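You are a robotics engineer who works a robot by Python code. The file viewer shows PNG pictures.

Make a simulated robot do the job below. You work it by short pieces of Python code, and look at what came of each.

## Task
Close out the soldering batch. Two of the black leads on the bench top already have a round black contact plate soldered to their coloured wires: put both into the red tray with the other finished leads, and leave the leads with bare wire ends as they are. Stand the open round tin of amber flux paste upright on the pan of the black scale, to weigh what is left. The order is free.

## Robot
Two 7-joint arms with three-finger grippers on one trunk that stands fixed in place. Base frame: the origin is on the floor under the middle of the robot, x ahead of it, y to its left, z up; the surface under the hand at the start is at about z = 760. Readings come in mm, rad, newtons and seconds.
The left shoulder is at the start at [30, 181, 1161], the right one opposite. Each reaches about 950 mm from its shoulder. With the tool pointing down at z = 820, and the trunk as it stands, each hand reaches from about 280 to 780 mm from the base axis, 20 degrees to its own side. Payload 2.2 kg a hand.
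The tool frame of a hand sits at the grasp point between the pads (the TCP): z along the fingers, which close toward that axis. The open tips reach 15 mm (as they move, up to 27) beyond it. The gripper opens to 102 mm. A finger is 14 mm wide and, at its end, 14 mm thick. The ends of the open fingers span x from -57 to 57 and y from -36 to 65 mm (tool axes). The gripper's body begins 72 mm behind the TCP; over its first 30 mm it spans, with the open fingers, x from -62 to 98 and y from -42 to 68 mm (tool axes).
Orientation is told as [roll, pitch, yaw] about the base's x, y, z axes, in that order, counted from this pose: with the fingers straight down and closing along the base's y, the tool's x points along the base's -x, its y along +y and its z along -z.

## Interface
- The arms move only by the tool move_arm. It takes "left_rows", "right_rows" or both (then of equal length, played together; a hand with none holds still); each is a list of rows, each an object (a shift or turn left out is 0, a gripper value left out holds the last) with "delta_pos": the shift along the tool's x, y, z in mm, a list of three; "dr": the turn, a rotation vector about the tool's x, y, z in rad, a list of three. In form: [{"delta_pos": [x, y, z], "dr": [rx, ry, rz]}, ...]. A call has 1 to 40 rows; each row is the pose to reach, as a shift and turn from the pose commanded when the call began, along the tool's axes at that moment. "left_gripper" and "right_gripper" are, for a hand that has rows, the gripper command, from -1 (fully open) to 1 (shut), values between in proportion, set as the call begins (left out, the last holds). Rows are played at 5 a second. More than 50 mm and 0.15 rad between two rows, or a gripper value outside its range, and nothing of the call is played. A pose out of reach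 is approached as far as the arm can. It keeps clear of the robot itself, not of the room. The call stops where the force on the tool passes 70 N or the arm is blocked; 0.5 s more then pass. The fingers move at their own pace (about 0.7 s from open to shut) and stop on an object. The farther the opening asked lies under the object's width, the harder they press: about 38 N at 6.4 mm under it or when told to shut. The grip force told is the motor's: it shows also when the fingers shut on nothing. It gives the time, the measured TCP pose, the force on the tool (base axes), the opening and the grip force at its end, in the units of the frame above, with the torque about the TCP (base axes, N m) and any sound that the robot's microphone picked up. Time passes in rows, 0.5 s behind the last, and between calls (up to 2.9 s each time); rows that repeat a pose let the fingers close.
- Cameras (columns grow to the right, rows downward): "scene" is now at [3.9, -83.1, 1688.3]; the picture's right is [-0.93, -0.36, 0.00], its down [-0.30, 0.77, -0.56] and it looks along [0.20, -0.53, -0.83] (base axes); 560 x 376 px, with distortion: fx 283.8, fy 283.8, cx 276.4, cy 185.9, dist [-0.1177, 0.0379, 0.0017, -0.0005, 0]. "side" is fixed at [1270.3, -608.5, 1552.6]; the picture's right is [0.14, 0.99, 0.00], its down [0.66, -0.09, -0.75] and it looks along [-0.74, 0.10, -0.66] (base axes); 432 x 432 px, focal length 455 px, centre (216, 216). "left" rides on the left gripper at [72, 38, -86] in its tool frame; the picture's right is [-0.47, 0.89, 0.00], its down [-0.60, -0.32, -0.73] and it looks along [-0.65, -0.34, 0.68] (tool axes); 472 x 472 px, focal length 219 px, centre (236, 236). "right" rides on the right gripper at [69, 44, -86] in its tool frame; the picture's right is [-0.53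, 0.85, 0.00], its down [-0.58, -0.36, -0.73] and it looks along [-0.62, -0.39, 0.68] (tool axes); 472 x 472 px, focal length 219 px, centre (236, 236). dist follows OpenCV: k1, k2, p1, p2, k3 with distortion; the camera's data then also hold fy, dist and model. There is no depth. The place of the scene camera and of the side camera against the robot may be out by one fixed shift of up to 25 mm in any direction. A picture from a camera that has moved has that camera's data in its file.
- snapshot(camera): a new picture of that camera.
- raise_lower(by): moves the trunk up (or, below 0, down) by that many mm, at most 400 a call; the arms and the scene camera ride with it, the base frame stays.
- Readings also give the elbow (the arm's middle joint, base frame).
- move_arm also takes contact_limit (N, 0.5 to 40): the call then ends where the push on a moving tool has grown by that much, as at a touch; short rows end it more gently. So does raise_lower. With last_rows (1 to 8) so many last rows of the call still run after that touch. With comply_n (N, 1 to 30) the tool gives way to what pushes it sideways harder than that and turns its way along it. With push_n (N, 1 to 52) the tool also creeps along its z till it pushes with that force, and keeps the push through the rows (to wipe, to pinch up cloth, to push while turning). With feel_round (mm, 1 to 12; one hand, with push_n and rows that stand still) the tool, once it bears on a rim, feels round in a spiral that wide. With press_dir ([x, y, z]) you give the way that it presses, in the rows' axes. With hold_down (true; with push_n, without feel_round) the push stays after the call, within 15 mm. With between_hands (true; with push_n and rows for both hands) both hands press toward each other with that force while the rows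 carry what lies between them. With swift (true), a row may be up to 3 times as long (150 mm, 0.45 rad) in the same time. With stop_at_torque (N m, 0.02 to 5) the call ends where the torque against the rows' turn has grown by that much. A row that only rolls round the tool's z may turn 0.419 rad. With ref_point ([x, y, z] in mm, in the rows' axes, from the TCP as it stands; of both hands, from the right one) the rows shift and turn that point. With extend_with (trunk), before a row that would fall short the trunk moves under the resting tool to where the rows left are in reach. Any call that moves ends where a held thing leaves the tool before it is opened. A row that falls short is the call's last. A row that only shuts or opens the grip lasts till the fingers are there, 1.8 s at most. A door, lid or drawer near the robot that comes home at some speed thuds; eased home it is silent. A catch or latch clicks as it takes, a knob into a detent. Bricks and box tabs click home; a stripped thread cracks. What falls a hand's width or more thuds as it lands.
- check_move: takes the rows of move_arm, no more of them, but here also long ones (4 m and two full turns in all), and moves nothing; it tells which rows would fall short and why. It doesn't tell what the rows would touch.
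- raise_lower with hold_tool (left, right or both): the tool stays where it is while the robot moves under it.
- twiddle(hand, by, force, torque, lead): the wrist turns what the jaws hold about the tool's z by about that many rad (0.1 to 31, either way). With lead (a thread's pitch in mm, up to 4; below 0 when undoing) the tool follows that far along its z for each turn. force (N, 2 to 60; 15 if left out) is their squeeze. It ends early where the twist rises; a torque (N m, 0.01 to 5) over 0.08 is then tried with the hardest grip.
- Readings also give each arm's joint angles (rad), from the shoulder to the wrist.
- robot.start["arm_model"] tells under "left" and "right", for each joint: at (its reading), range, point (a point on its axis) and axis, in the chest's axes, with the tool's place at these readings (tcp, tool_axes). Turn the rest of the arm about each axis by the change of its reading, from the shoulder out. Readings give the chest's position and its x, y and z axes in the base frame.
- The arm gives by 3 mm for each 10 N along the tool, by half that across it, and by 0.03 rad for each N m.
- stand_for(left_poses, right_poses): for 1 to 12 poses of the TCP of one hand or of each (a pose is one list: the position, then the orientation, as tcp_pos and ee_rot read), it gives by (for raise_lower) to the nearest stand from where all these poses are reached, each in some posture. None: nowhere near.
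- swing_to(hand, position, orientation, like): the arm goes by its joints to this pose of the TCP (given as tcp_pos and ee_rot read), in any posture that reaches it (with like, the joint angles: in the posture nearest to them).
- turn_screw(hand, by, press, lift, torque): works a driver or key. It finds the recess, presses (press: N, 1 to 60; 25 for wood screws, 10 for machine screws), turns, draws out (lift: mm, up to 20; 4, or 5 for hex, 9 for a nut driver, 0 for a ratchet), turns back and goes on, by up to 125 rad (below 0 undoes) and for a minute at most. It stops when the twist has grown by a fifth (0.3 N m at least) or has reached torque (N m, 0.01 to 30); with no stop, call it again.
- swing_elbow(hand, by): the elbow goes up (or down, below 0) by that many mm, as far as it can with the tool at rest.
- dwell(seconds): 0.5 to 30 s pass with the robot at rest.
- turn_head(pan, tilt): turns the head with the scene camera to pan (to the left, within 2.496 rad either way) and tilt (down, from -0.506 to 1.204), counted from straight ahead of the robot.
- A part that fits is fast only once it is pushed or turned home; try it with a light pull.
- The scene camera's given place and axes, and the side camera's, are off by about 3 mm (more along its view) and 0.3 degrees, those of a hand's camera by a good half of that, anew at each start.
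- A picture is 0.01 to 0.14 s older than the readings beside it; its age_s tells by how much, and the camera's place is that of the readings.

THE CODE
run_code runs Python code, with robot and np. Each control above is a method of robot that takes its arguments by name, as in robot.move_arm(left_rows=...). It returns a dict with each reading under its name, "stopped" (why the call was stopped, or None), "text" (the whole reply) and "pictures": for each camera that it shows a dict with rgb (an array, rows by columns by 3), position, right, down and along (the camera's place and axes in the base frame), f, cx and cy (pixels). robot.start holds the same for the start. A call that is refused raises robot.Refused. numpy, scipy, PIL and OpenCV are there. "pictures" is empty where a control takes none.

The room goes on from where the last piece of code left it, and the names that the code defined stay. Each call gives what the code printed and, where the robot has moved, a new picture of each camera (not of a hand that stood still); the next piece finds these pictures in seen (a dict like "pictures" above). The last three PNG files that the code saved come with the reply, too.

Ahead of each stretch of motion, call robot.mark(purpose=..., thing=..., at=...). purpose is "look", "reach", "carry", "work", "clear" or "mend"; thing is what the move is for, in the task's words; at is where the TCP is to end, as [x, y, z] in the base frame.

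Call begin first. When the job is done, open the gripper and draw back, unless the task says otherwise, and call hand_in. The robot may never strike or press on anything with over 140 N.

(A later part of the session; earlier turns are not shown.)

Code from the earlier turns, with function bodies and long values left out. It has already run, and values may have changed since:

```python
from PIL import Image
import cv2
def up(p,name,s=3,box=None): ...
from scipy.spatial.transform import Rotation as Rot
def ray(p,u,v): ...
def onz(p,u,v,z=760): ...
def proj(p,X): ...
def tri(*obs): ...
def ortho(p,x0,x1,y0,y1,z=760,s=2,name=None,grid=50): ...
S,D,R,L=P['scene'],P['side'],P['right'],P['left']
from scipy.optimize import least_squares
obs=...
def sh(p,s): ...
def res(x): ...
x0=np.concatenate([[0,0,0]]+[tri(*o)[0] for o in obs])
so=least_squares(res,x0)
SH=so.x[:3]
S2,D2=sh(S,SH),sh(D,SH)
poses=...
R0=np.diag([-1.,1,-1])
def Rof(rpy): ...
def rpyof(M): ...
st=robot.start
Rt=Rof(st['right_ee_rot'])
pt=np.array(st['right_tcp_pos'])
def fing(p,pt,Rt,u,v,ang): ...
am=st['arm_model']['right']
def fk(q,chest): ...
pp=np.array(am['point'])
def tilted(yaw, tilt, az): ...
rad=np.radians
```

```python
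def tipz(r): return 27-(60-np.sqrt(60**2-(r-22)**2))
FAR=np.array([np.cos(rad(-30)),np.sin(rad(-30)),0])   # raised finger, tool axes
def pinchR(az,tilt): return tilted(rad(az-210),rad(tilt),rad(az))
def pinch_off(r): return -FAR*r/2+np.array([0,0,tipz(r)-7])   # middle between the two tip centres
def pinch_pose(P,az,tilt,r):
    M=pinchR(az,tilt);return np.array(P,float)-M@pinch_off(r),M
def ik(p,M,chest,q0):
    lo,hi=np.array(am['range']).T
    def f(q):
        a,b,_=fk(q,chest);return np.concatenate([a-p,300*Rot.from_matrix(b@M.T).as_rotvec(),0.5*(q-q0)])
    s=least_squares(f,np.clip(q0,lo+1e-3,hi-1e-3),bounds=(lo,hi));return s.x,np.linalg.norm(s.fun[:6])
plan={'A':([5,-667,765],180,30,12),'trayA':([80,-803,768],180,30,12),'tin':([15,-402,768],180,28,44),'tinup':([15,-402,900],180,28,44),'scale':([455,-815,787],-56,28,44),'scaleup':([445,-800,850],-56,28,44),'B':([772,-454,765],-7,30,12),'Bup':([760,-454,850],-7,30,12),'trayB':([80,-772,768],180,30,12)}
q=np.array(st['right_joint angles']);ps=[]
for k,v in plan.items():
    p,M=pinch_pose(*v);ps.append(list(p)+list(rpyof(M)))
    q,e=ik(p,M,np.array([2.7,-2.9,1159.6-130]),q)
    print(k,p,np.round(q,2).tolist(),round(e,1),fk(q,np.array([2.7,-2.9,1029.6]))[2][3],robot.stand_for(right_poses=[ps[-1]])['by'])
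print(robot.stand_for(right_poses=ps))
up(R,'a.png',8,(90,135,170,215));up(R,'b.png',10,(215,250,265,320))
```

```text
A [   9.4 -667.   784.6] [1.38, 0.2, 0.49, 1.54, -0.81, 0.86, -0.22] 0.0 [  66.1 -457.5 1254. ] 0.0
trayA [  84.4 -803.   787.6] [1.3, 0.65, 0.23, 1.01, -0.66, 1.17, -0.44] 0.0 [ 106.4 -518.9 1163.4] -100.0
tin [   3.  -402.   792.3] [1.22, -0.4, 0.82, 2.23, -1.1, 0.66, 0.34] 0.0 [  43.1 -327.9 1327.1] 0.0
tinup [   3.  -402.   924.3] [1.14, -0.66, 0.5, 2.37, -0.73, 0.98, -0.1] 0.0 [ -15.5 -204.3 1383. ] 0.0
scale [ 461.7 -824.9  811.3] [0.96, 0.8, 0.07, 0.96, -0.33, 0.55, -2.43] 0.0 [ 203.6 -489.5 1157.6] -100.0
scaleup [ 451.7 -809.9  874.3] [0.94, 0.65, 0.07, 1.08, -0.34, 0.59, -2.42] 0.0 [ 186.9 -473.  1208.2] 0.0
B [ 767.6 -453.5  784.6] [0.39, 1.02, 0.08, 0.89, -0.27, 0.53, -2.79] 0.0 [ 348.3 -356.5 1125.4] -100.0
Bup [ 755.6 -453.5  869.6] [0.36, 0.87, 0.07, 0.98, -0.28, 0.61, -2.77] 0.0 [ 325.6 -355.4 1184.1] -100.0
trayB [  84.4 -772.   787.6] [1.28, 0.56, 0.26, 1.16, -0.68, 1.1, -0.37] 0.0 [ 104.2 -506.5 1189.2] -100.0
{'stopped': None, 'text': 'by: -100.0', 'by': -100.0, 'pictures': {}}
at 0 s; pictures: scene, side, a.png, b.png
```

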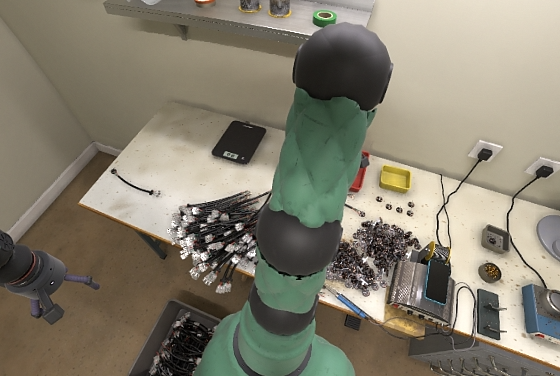

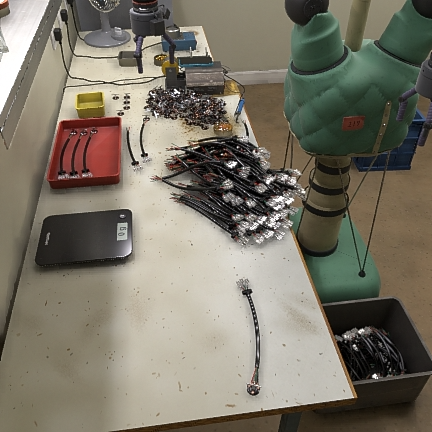

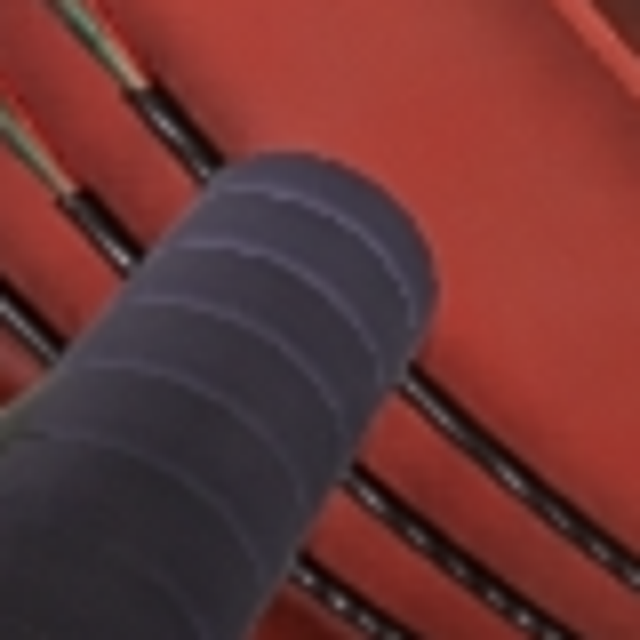

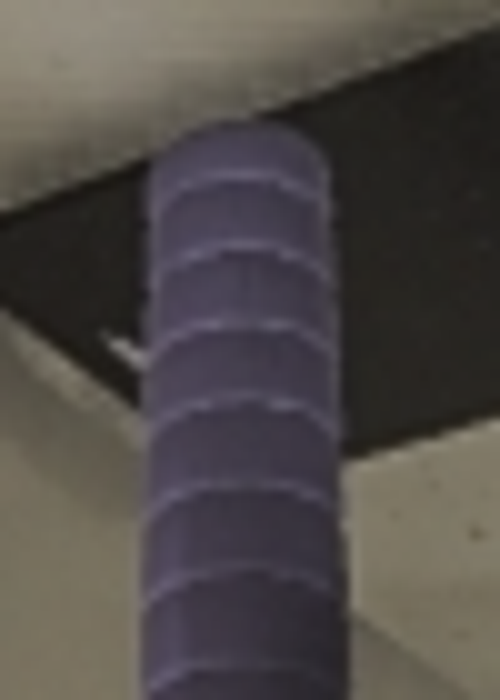

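```python
from scipy.spatial.transform import Slerp
def show(r):
    print({k:(np.round(r[k],3).tolist() if not isinstance(r[k],(str,type(None))) else r[k]) for k in r if k.startswith('right_') or k in('stopped','clock','chest position')})
    for l in r['text'].split('\n'):
        if not l.startswith(('left_','right_','chest','head','trunk','clock')): print('  >',l)
robot.mark(purpose='reach',thing='finished black lead beside the red tray',at=[9,-667,785])
r=robot.raise_lower(by=-110);show(r);last=r
```

```text
{'stopped': None, 'clock': 2.1, 'right_tcp_pos': [39.5, -610.0, 919.1], 'right_ee_rot': [0.004, 0.002, 0.0], 'right_force': [0.5, -1.5, 0.2], 'right_ft_torque': [0.01, 0.02, 0.03], 'right_gripper_width': 99.4, 'right_finger_force': 0.2, 'right_joint angles': [1.548, -0.115, 0.258, 1.908, -0.012, 0.742, -1.541], 'right_elbow': [30.3, -346.0, 1382.1], 'chest position': [-0.0, -3.0, 1049.5]}
at 2 s; pictures: scene, right, left, side
```

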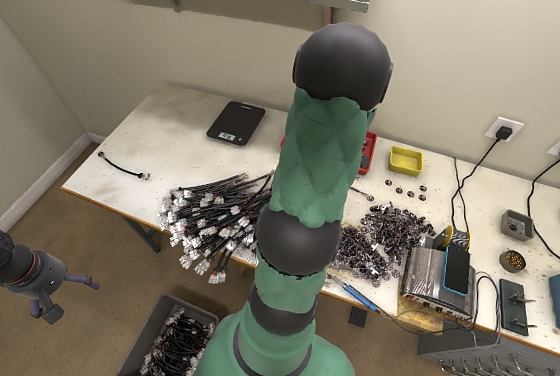

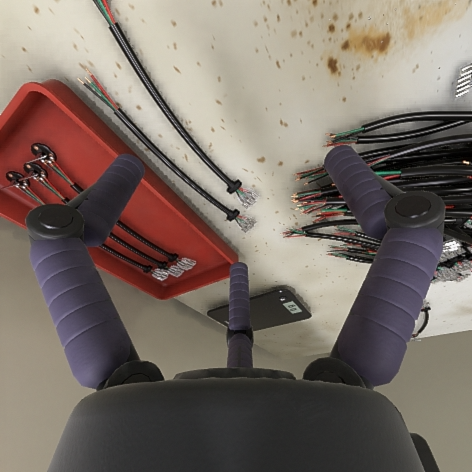

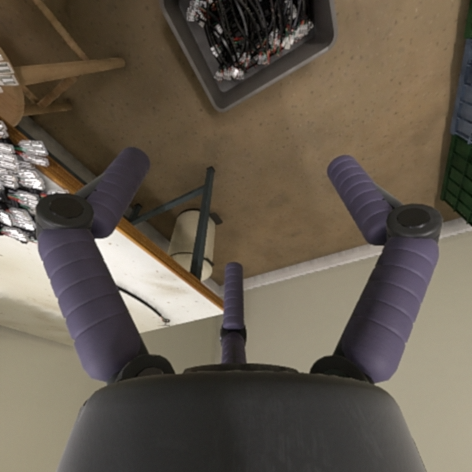

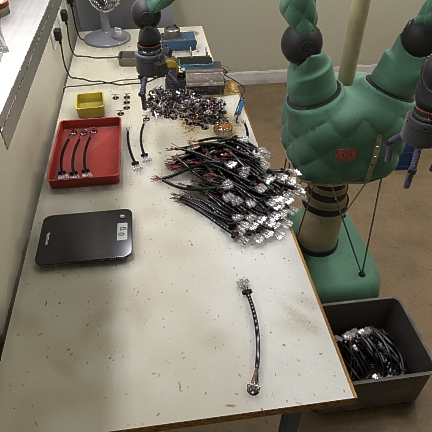

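```python
R1=seen['right'];S1=sh(seen['scene'],SH);L1=seen['left']
def patch(p,x0,x1,y0,y1,z,s=1):
    X,Y=np.meshgrid(np.arange(x0,x1,1/s),np.arange(y1,y0,-1/s));uv=proj(p,np.stack([X,Y,np.full_like(X,z)],-1)).astype(np.float32)-.5
    g=cv2.remap(np.asarray(p['rgb']).astype(np.float32)[...,2],uv[...,0],uv[...,1],cv2.INTER_CUBIC)
    return cv2.GaussianBlur(g,(0,0),1*s)-cv2.GaussianBlur(g,(0,0),6*s)
def sweep(p,q,box,zs=np.arange(745,790,.5)):
    c=[np.corrcoef(patch(p,*box,z).ravel(),patch(q,*box,z).ravel())[0,1] for z in zs];i=np.argmax(c);return zs[i],round(c[i],2)
for b in [(20,90,-560,-480),(-20,120,-635,-590),(-60,100,-680,-645),(-20,120,-715,-690),(390,490,-740,-705)]: print(b,sweep(R,R1,b))
ortho(R1,-130,270,-900,-550,762,3,'a.png')
```

```text
(20, 90, -560, -480) (np.float64(761.5), np.float64(0.98))
(-20, 120, -635, -590) (np.float64(760.5), np.float64(0.95))
(-60, 100, -680, -645) (np.float64(768.0), np.float64(0.96))
(-20, 120, -715, -690) (np.float64(768.0), np.float64(0.92))
(390, 490, -740, -705) (np.float64(784.5), np.float64(0.93))
at 2 s; pictures: a.png
```

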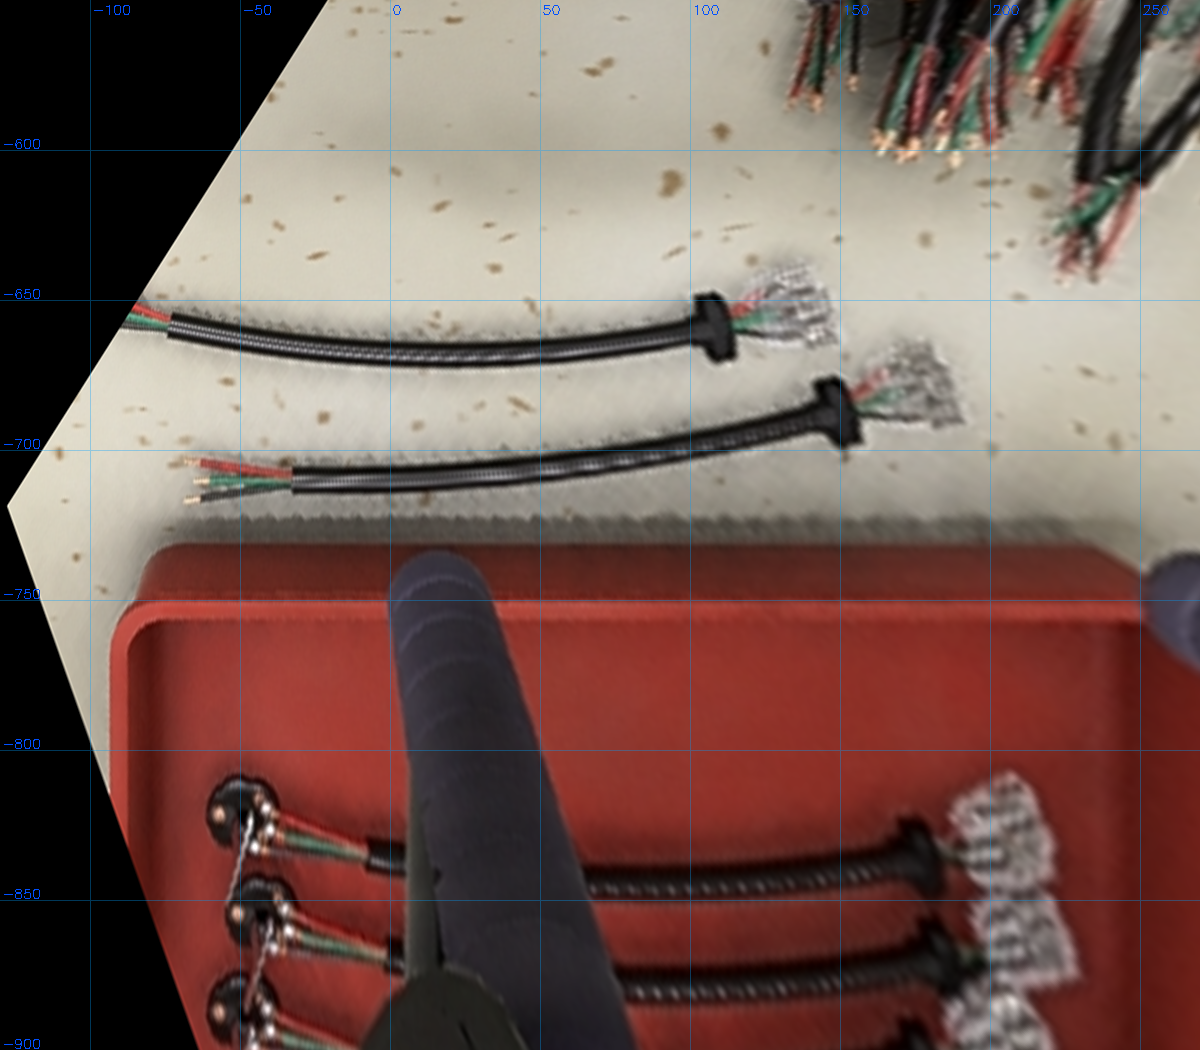

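```python
from scipy.interpolate import PchipInterpolator
def meas(r): return np.array(r['right_tcp_pos'],float),Rof(r['right_ee_rot'])
cmd=list(meas(last))
def gcmd(w): return float(np.clip(1-2*w/101,-1,1))
def path(wps,step=32,astep=0.11,start=None,nmin=2):
    p0,M0=start or cmd
    ps=np.array([p0]+[w[0] for w in wps],float);Ms=Rot.from_matrix([M0]+[w[1] for w in wps])
    c=[max(np.linalg.norm(ps[i+1]-ps[i])/step,(Ms[i+1]*Ms[i].inv()).magnitude()/astep,1e-3) for i in range(len(wps))]
    s=np.r_[0,np.cumsum(c)];f=PchipInterpolator(s,ps);g=Slerp(s,Ms)
    n=max(nmin,int(np.ceil(s[-1]+1.5)))
    w=np.minimum(1,np.minimum(np.arange(1,n+1),np.arange(n,0,-1))/2.5);t=np.clip(np.cumsum(w)/w.sum()*s[-1],0,s[-1])
    return [(f(x),g(x).as_matrix()) for x in t]
def rows_of(poses):
    p0,M0=cmd
    return [{'delta_pos':(M0.T@(p-p0)).tolist(),'dr':Rot.from_matrix(M0.T@M).as_rotvec().tolist()} for p,M in poses]
def go(poses,w=None,**kw):
    global cmd,last
    if w is not None: kw['right_gripper']=gcmd(w)
    r=robot.move_arm(right_rows=rows_of(poses),**kw);last=r;show(r)
    p,M=meas(r)
    print('err',p-poses[-1][0],np.round(Rot.from_matrix(M@poses[-1][1].T).as_rotvec(),4).tolist())
    cmd=[p,M] if r['stopped'] else [np.array(poses[-1][0]),poses[-1][1]]
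    return r
def chk(poses):
    r=robot.check_move(right_rows=rows_of(poses));print(len(poses),r['text']);return r
pA,MA=pinch_pose([15,-666,768],180,30,12.7)
ps=path([(pA+[0,0,38],MA)]);chk(ps)
r=go(ps,w=30)
```

```text
9 every row is in reach
{'stopped': None, 'clock': 5.1, 'right_tcp_pos': [20.2, -665.3, 827.3], 'right_ee_rot': [-0.282, 0.441, -0.589], 'right_force': [0.0, 0.2, -0.2], 'right_ft_torque': [0.05, 0.01, -0.04], 'right_gripper_width': 27.5, 'right_finger_force': 0.0, 'right_joint angles': [1.354, 0.19, 0.391, 1.628, -0.794, 0.878, -0.229], 'right_elbow': [66.9, -445.9, 1293.1], 'chest position': [0.2, -3.4, 1049.4]}
  > right joints allow a turn about the tool's z of: [3.316, -2.793]
err [1.1 0.7 1.4] [-0.0045, -0.0052, -0.0006]
at 5 s; pictures: scene, right, side
```

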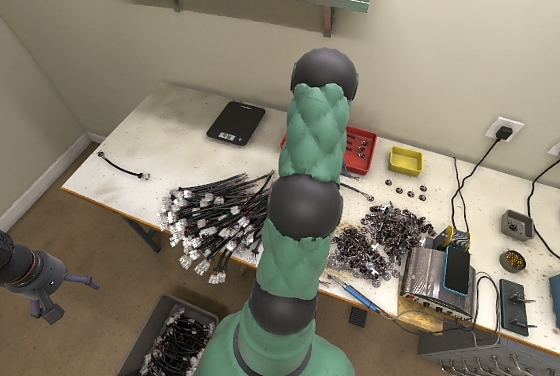

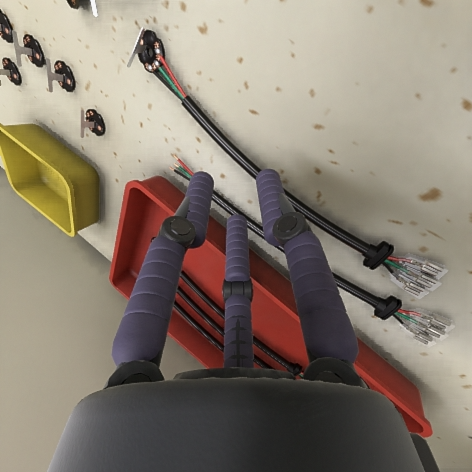

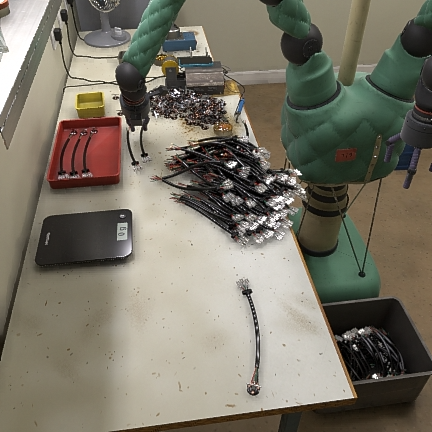

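```python
R2=seen['right']
def overlay(p,r,name,s=4,box=(130,100,400,320),extra=()):
    pt,M=meas(r);rr=r['right_gripper_width']/2+7
    im=np.array(Image.fromarray(np.asarray(p['rgb']).astype(np.uint8)).resize((472*s,472*s),Image.BICUBIC))
    for a in (-30,90,210):
        c=np.array([rr*np.cos(rad(a)),rr*np.sin(rad(a)),tipz(rr)])
        t=np.linspace(0,2*np.pi,40);ring=c+7*np.c_[np.cos(t),np.sin(t),0*t]
        cv2.polylines(im,[(proj(p,ring@M.T+pt)*s).astype(np.int32)],True,(0,255,0),1)
        print(a,'tip centre',M@c+pt)
    for X in extra: cv2.circle(im,tuple((proj(p,X)*s).astype(int).tolist()),3,(255,255,0),-1)
    Image.fromarray(im).crop([b*s for b in box]).save(name)
overlay(R2,last,'a.png')
for b in [(-20,100,-635,-590),(-60,10,-680,-645),(65,115,-680,-645)]: print(b,sweep(R1,R2,b),sweep(R,R2,b))
ortho(R2,-150,200,-760,-580,766,4,'b.png',grid=25);ortho(R1,-150,200,-760,-580,766,4,'c.png',grid=25)
```

```text
-30 tip centre [ -11.2 -665.3  814.1]
90 tip centre [  15.9 -647.5  798.6]
210 tip centre [  15.8 -683.4  798.8]
(-20, 100, -635, -590) (np.float64(754.5), np.float64(0.74)) (np.float64(752.5), np.float64(0.8))
(-60, 10, -680, -645) (np.float64(767.0), np.float64(0.92)) (np.float64(768.0), np.float64(0.86))
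(65, 115, -680, -645) (np.float64(760.0), np.float64(0.95)) (np.float64(768.0), np.float64(0.89))
at 5 s; pictures: a.png, b.png, c.png
```

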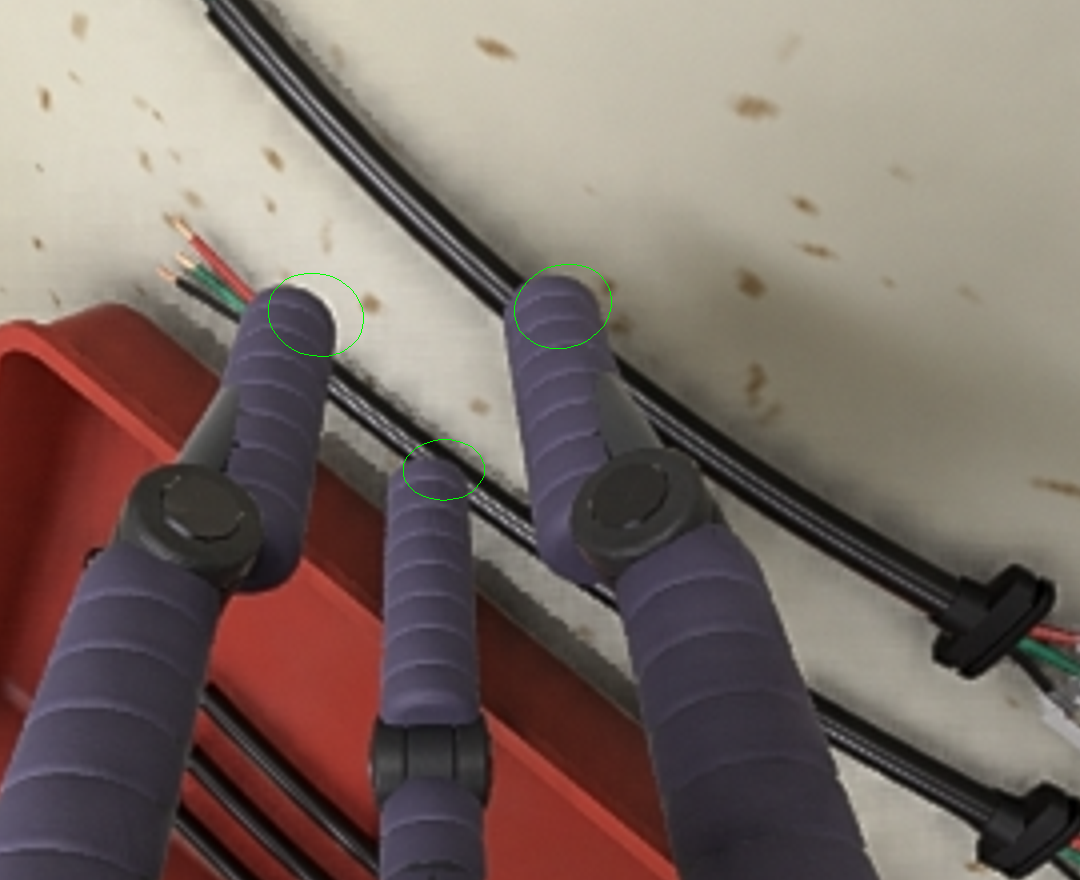

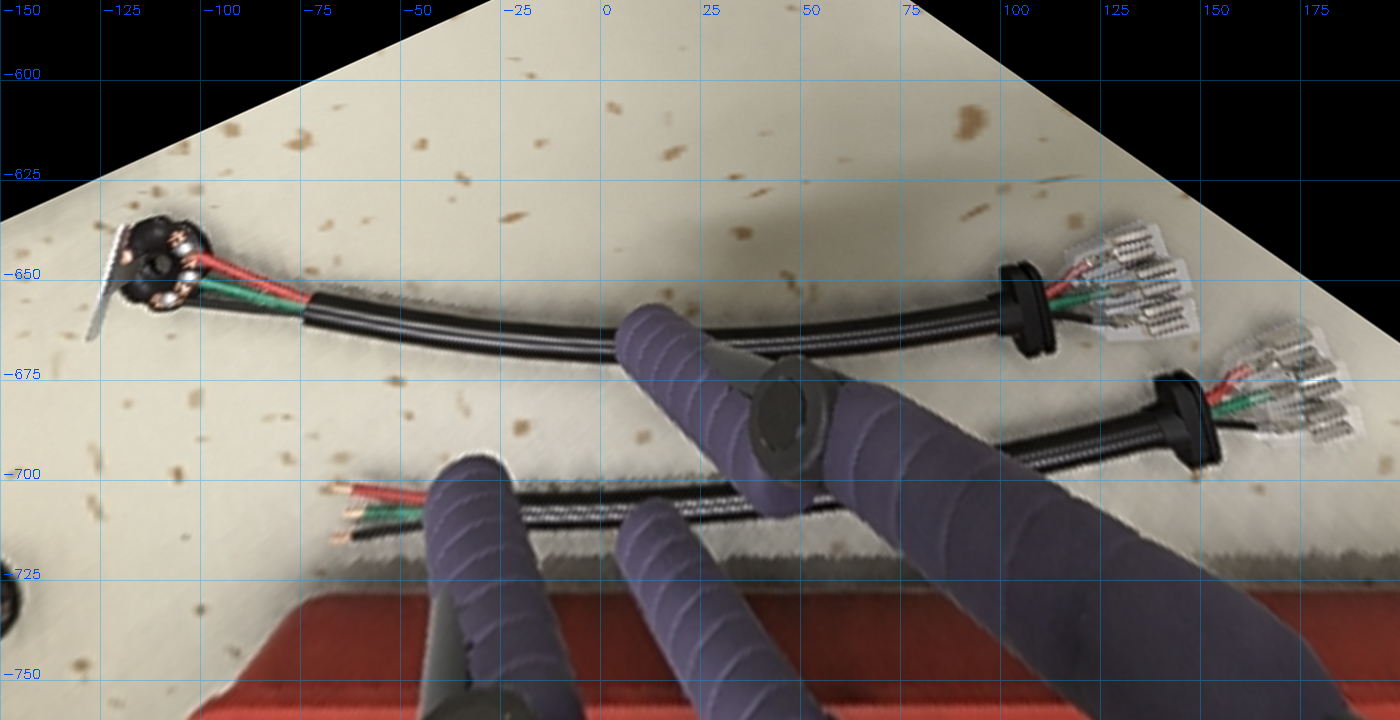

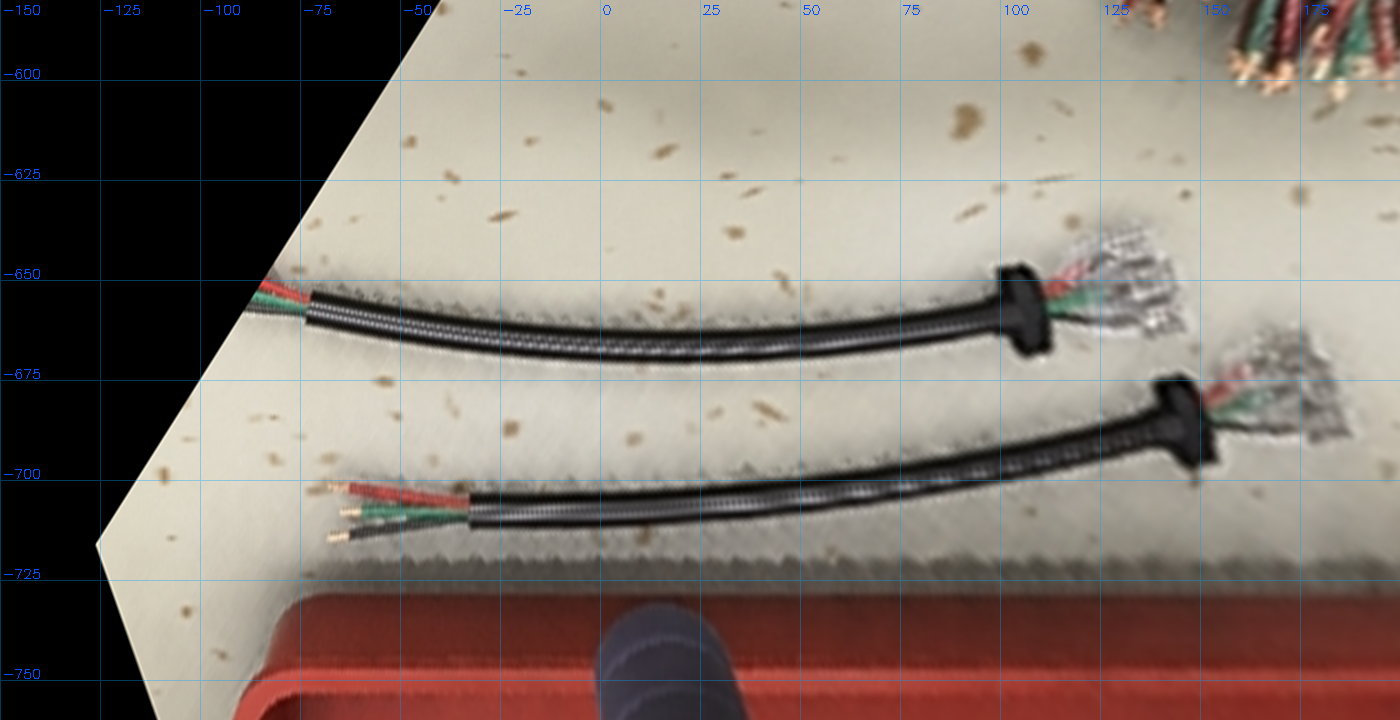

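```python
p0=cmd[0].copy()
ps=[(p0+[-2*min(1,d/25),0,-d],MA) for d in (5,10,15,20,25,29,32,34,35,36,37,38,39,40,41)]
r=go(ps,contact_limit=2.5)
overlay(r['pictures']['right'],r,'a.png')
```

```text
{'stopped': "stopped in row 12 (right hand): the force on the tool changed by as much as was asked; the commanded pose now lies on the row's line, as far along as the tool got", 'clock': 8.0, 'right_tcp_pos': [15.6, -664.4, 793.7], 'right_ee_rot': [-0.282, 0.442, -0.589], 'right_force': [1.1, -1.2, 0.7], 'right_ft_torque': [-0.01, 0.01, -0.01], 'right_gripper_width': 27.5, 'right_finger_force': 0.0, 'right_joint angles': [1.363, 0.248, 0.421, 1.6, -0.833, 0.833, -0.18], 'right_elbow': [67.7, -464.9, 1271.9], 'chest position': [0.3, -3.5, 1049.4]}
  > right joints allow a turn about the tool's z of: [3.316, -2.793]
  > stopped in row 12 (right hand): the force on the tool changed by as much as was asked; the commanded pose now lies on the row's line, as far along as the tool got
err [-1.5  1.6  8.8] [-0.004, -0.0044, -0.0006]
Traceback (most recent call last):
  File "code11", line 5, in <module>
    overlay(r['pictures']['right'],r,'a.png')
            ~~~~~~~~~~~~~^^^^^^^^^
KeyError: 'right'
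at 8 s; pictures: scene, right, side
```

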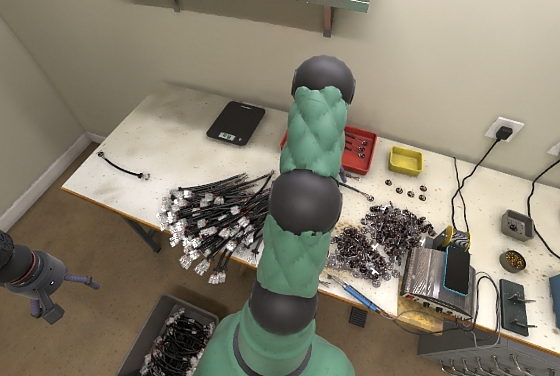

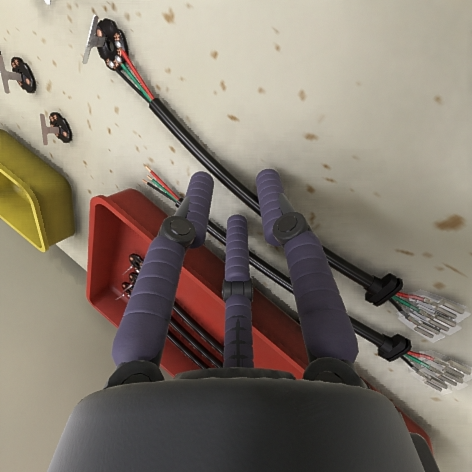

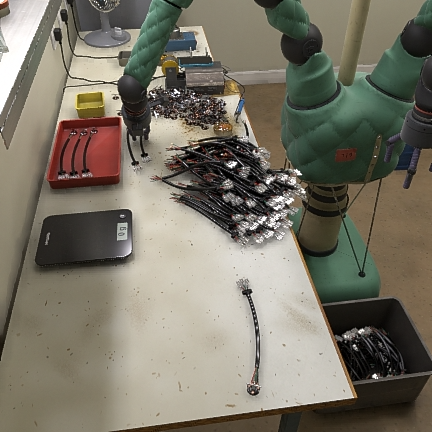

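```python
p0=cmd[0].copy();M0=cmd[1];zt=p0[2]
R3=seen['right']
ps=[(p0+[0,-d/1.5,-d],M0) for d in (0.3,1.0,1.5,1.5)]
r=go(ps,w=4)
```

```text
{'stopped': None, 'clock': 9.5, 'right_tcp_pos': [17.3, -665.5, 792.3], 'right_ee_rot': [-0.282, 0.445, -0.588], 'right_force': [-1.3, 0.1, 0.2], 'right_ft_torque': [0.0, -0.03, 0.03], 'right_gripper_width': 7.8, 'right_finger_force': 23.5, 'right_joint angles': [1.365, 0.255, 0.419, 1.595, -0.831, 0.834, -0.182], 'right_elbow': [69.8, -462.2, 1271.1], 'chest position': [0.3, -3.4, 1049.4]}
  > right joints allow a turn about the tool's z of: [3.316, -2.793]
err [ 1.7 -0.1  0.1] [0.0017, 0.0025, 0.001]
at 10 s; pictures: scene, right, side
```

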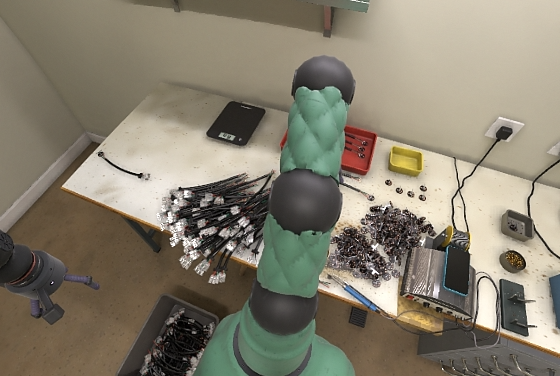

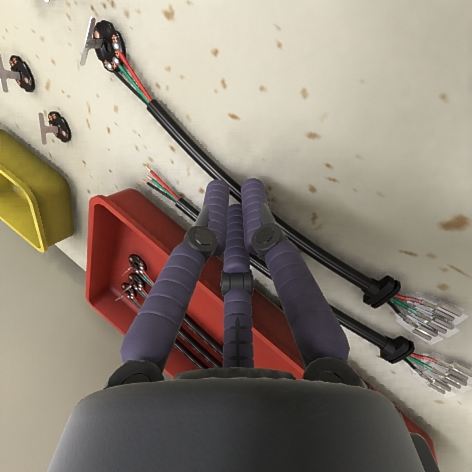

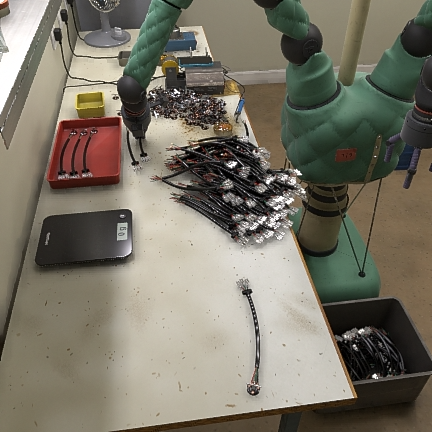

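```python
R4=seen['right'];gA=cmd[0].copy()
robot.mark(purpose='carry',thing='finished black lead to the red tray',at=[84,-805,797])
r=go(path([(gA+[1,0,25],cmd[1]),(gA+[10,-15,65],cmd[1])],step=22))
```

```text
{'stopped': None, 'clock': 11.0, 'right_tcp_pos': [27.3, -680.6, 855.1], 'right_ee_rot': [-0.281, 0.445, -0.588], 'right_force': [0.1, 0.8, -0.3], 'right_ft_torque': [-0.01, -0.02, 0.0], 'right_gripper_width': 7.8, 'right_finger_force': 23.4, 'right_joint angles': [1.34, 0.187, 0.349, 1.588, -0.745, 0.951, -0.295], 'right_elbow': [68.2, -442.5, 1303.3], 'chest position': [0.3, -3.5, 1049.4]}
  > right joints allow a turn about the tool's z of: [3.316, -2.618]
err [ 1.7 -0.2 -2.1] [0.0024, 0.002, 0.0006]
at 11 s; pictures: scene, right, side
```

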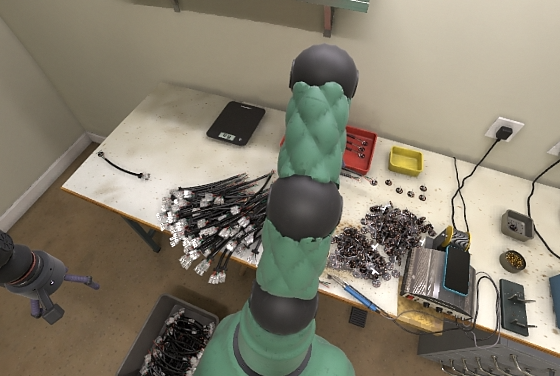

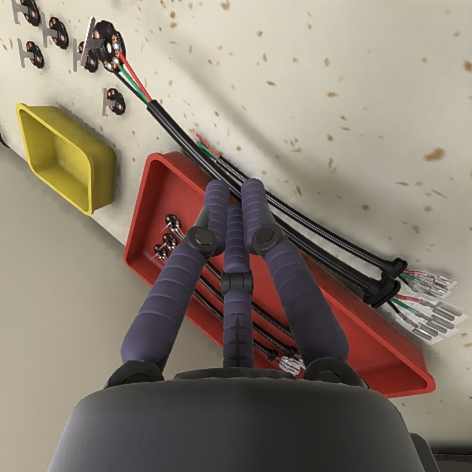

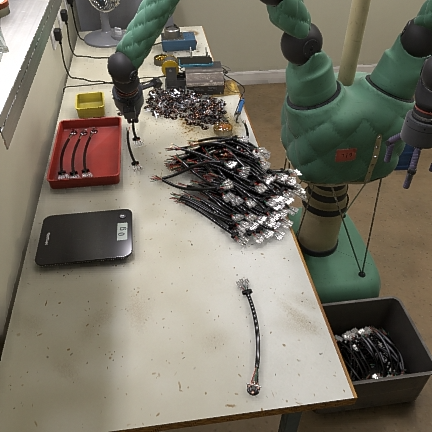

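```python
R5=seen['right']
print(sweep(R,R1,(-70,-5,-890,-805)),sweep(R,R1,(90,220,-890,-810)))
a=ortho(R1,-120,280,-900,-700,770,3,grid=25);b=ortho(R,-120,280,-900,-700,770,3,grid=25)
Image.fromarray(np.vstack([a,b])).save('a.png')
a=ortho(R1,-120,280,-900,-700,796,3,grid=25);b=ortho(R5,-120,280,-900,-700,796,3,grid=25)
Image.fromarray(np.vstack([a,b])).save('b.png')
```

```text
(np.float64(773.5), np.float64(0.79)) (np.float64(773.0), np.float64(0.8))
at 11 s; pictures: a.png, b.png
```

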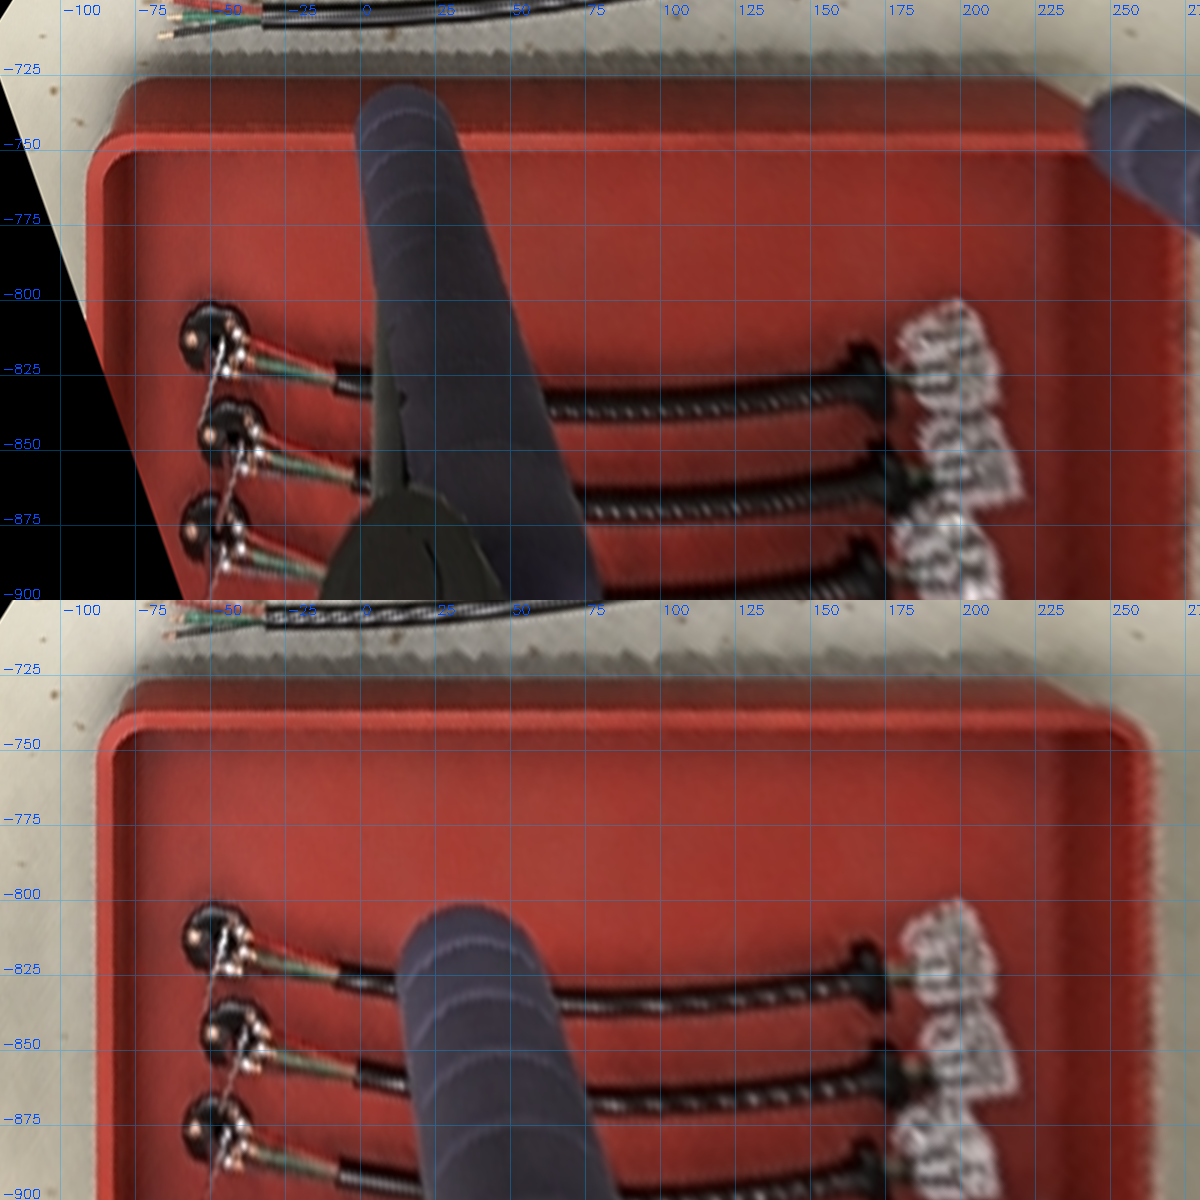

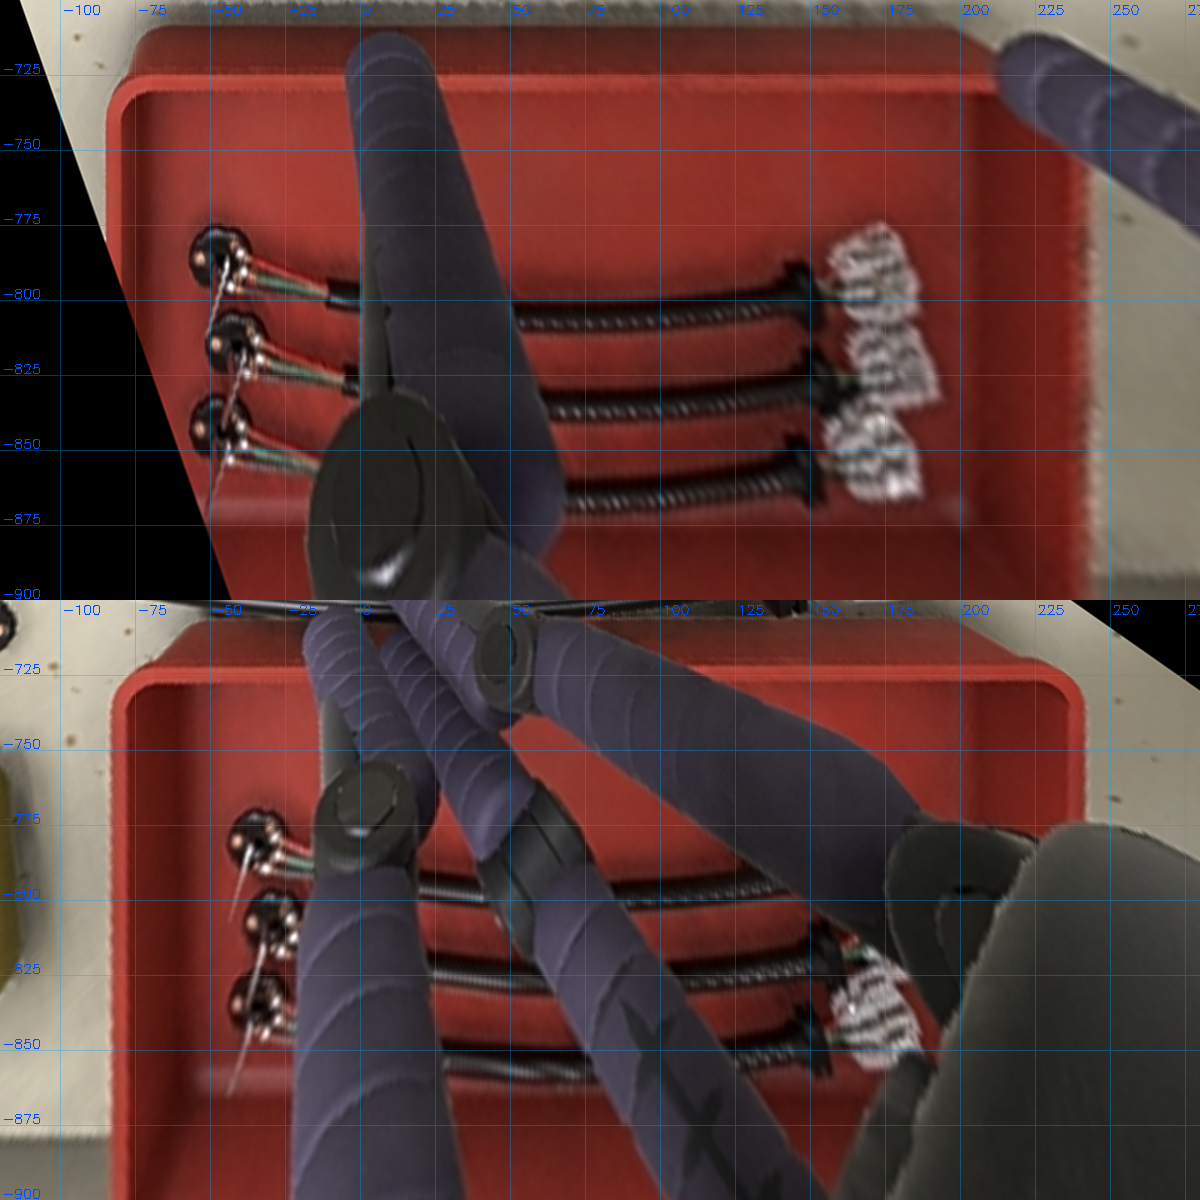

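```python
M=cmd[1];tA=gA+[66,-136,0]
ps=path([(tA+[-8,22,68],M),(tA+[0,0,45],M),(tA+[0,0,12],M)],step=30);chk(ps)
r=go(ps)
if not r['stopped']:
    r=go([(tA+[0,0,d],M) for d in (9,7,5.5,4.5,3.5,2.5)],contact_limit=2.5)
```

```text
8 every row is in reach
{'stopped': None, 'clock': 13.4, 'right_tcp_pos': [83.5, -802.6, 803.6], 'right_ee_rot': [-0.282, 0.445, -0.588], 'right_force': [-0.5, -0.2, -0.2], 'right_ft_torque': [0.02, -0.01, 0.0], 'right_gripper_width': 7.8, 'right_finger_force': 23.2, 'right_joint angles': [1.302, 0.653, 0.187, 1.061, -0.661, 1.143, -0.429], 'right_elbow': [101.1, -517.5, 1189.1], 'chest position': [2.8, -2.1, 1049.1]}
  > right joints allow a turn about the tool's z of: [3.491, -2.443]
err [ 1.9 -1.2 -0.6] [0.0017, 0.0025, 0.001]
{'stopped': "stopped in row 6 (right hand): the force on the tool changed by as much as was asked; the commanded pose now lies on the row's line, as far along as the tool got", 'clock': 15.3, 'right_tcp_pos': [82.9, -801.0, 795.6], 'right_ee_rot': [-0.282, 0.445, -0.588], 'right_force': [-0.5, -0.2, -0.1], 'right_ft_torque': [0.01, 0.03, 0.0], 'right_gripper_width': 7.8, 'right_finger_force': 23.2, 'right_joint angles': [1.302, 0.667, 0.19, 1.054, -0.665, 1.136, -0.424], 'right_elbow': [109.6, -516.5, 1184.5], 'chest position': [2.7, -2.1, 1049.1]}
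  > right joints allow a turn about the tool's z of: [3.491, -2.443]
  > stopped in row 6 (right hand): the force on the tool changed by as much as was asked; the commanded pose now lies on the row's line, as far along as the tool got
err [1.3 0.4 0.9] [0.0017, 0.0025, 0.001]
at 15 s; pictures: scene, right, side
```

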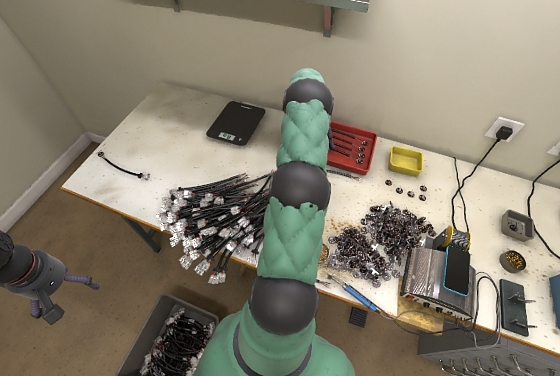

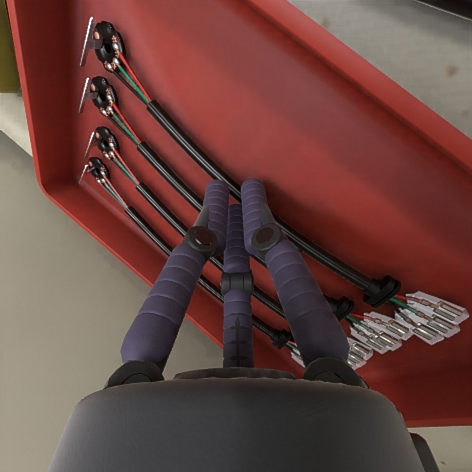

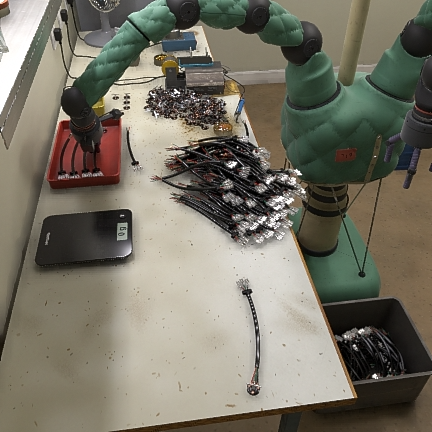

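```python
S6=sh(seen['scene'],SH);R6=seen['right']
p0,M=cmd[0].copy(),cmd[1];zTray=p0[2]
robot.mark(purpose='clear',thing='finished black lead in the red tray',at=(p0+[0,15,75]).tolist())
ps=[(p0+[0,0,d],M) for d in (0.5,1.5,3,8,25,50)]+[(p0+[0,15,75],M)]
r=go(ps,w=22)
ortho(S6,-200,100,-550,-280,770,4,'a.png',grid=25)
```

```text
{'stopped': None, 'clock': 17.7, 'right_tcp_pos': [82.8, -785.6, 871.5], 'right_ee_rot': [-0.282, 0.445, -0.588], 'right_force': [-0.1, -0.2, -0.5], 'right_ft_torque': [-0.02, -0.02, -0.01], 'right_gripper_width': 19.9, 'right_finger_force': 0.1, 'right_joint angles': [1.285, 0.504, 0.185, 1.155, -0.648, 1.199, -0.454], 'right_elbow': [97.7, -492.3, 1239.3], 'chest position': [2.8, -2.1, 1049.1]}
  > right joints allow a turn about the tool's z of: [3.491, -2.443]
err [-0.1  0.4  0.9] [0.0, 0.0, 0.0]
at 18 s; pictures: scene, right, side, a.png
```

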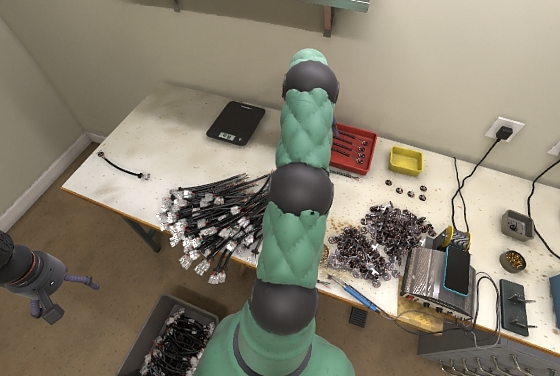

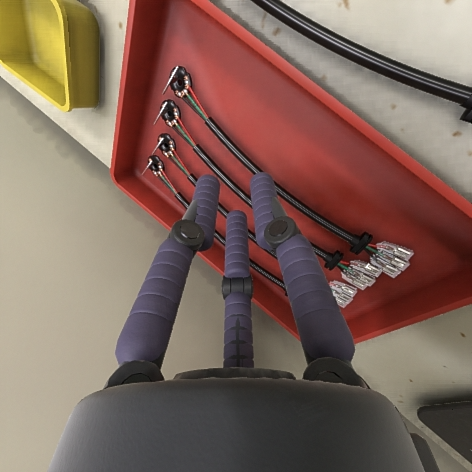

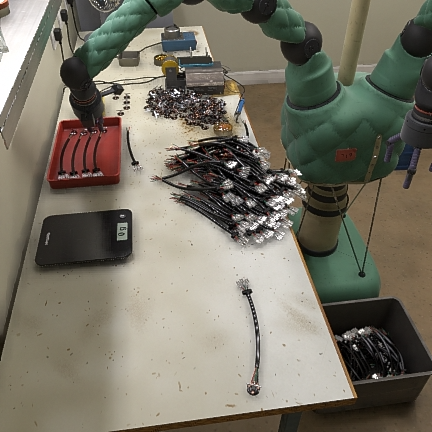

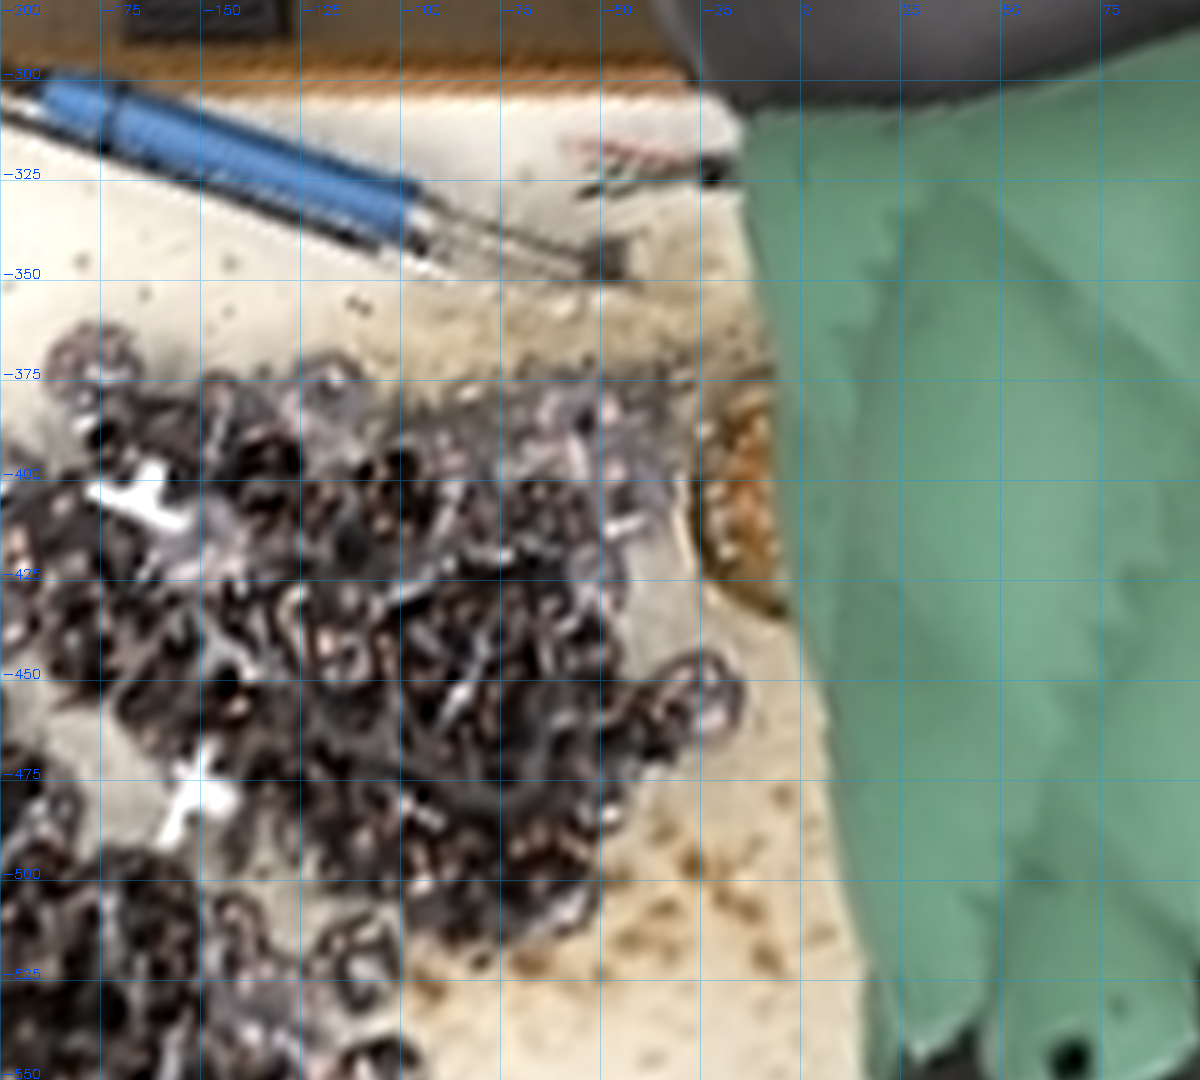

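```python
pT,MT=pinch_pose([3,-403,770],180,27,43)
robot.mark(purpose='reach',thing='open tin of amber flux paste',at=pT.tolist())
ps=path([(np.array([45,-600,905]),cmd[1]),(pT+[4,0,80],MT)],step=40);chk(ps)
r=go(ps,w=95)
```

```text
12 every row is in reach
{'stopped': None, 'clock': 20.6, 'right_tcp_pos': [-4.0, -404.3, 872.3], 'right_ee_rot': [-0.249, 0.403, -0.576], 'right_force': [0.0, 0.2, 0.6], 'right_ft_torque': [-0.01, -0.01, 0.02], 'right_gripper_width': 93.8, 'right_finger_force': 0.0, 'right_joint angles': [1.244, -0.51, 0.592, 2.377, -0.902, 0.737, 0.07], 'right_elbow': [15.9, -265.5, 1387.5], 'chest position': [1.9, -1.7, 1049.5]}
  > right joints allow a turn about the tool's z of: [2.967, -3.142]
err [ 0.8 -1.3 -1.9] [-0.0002, -0.0011, -0.0012]
at 21 s; pictures: scene, right, side
```

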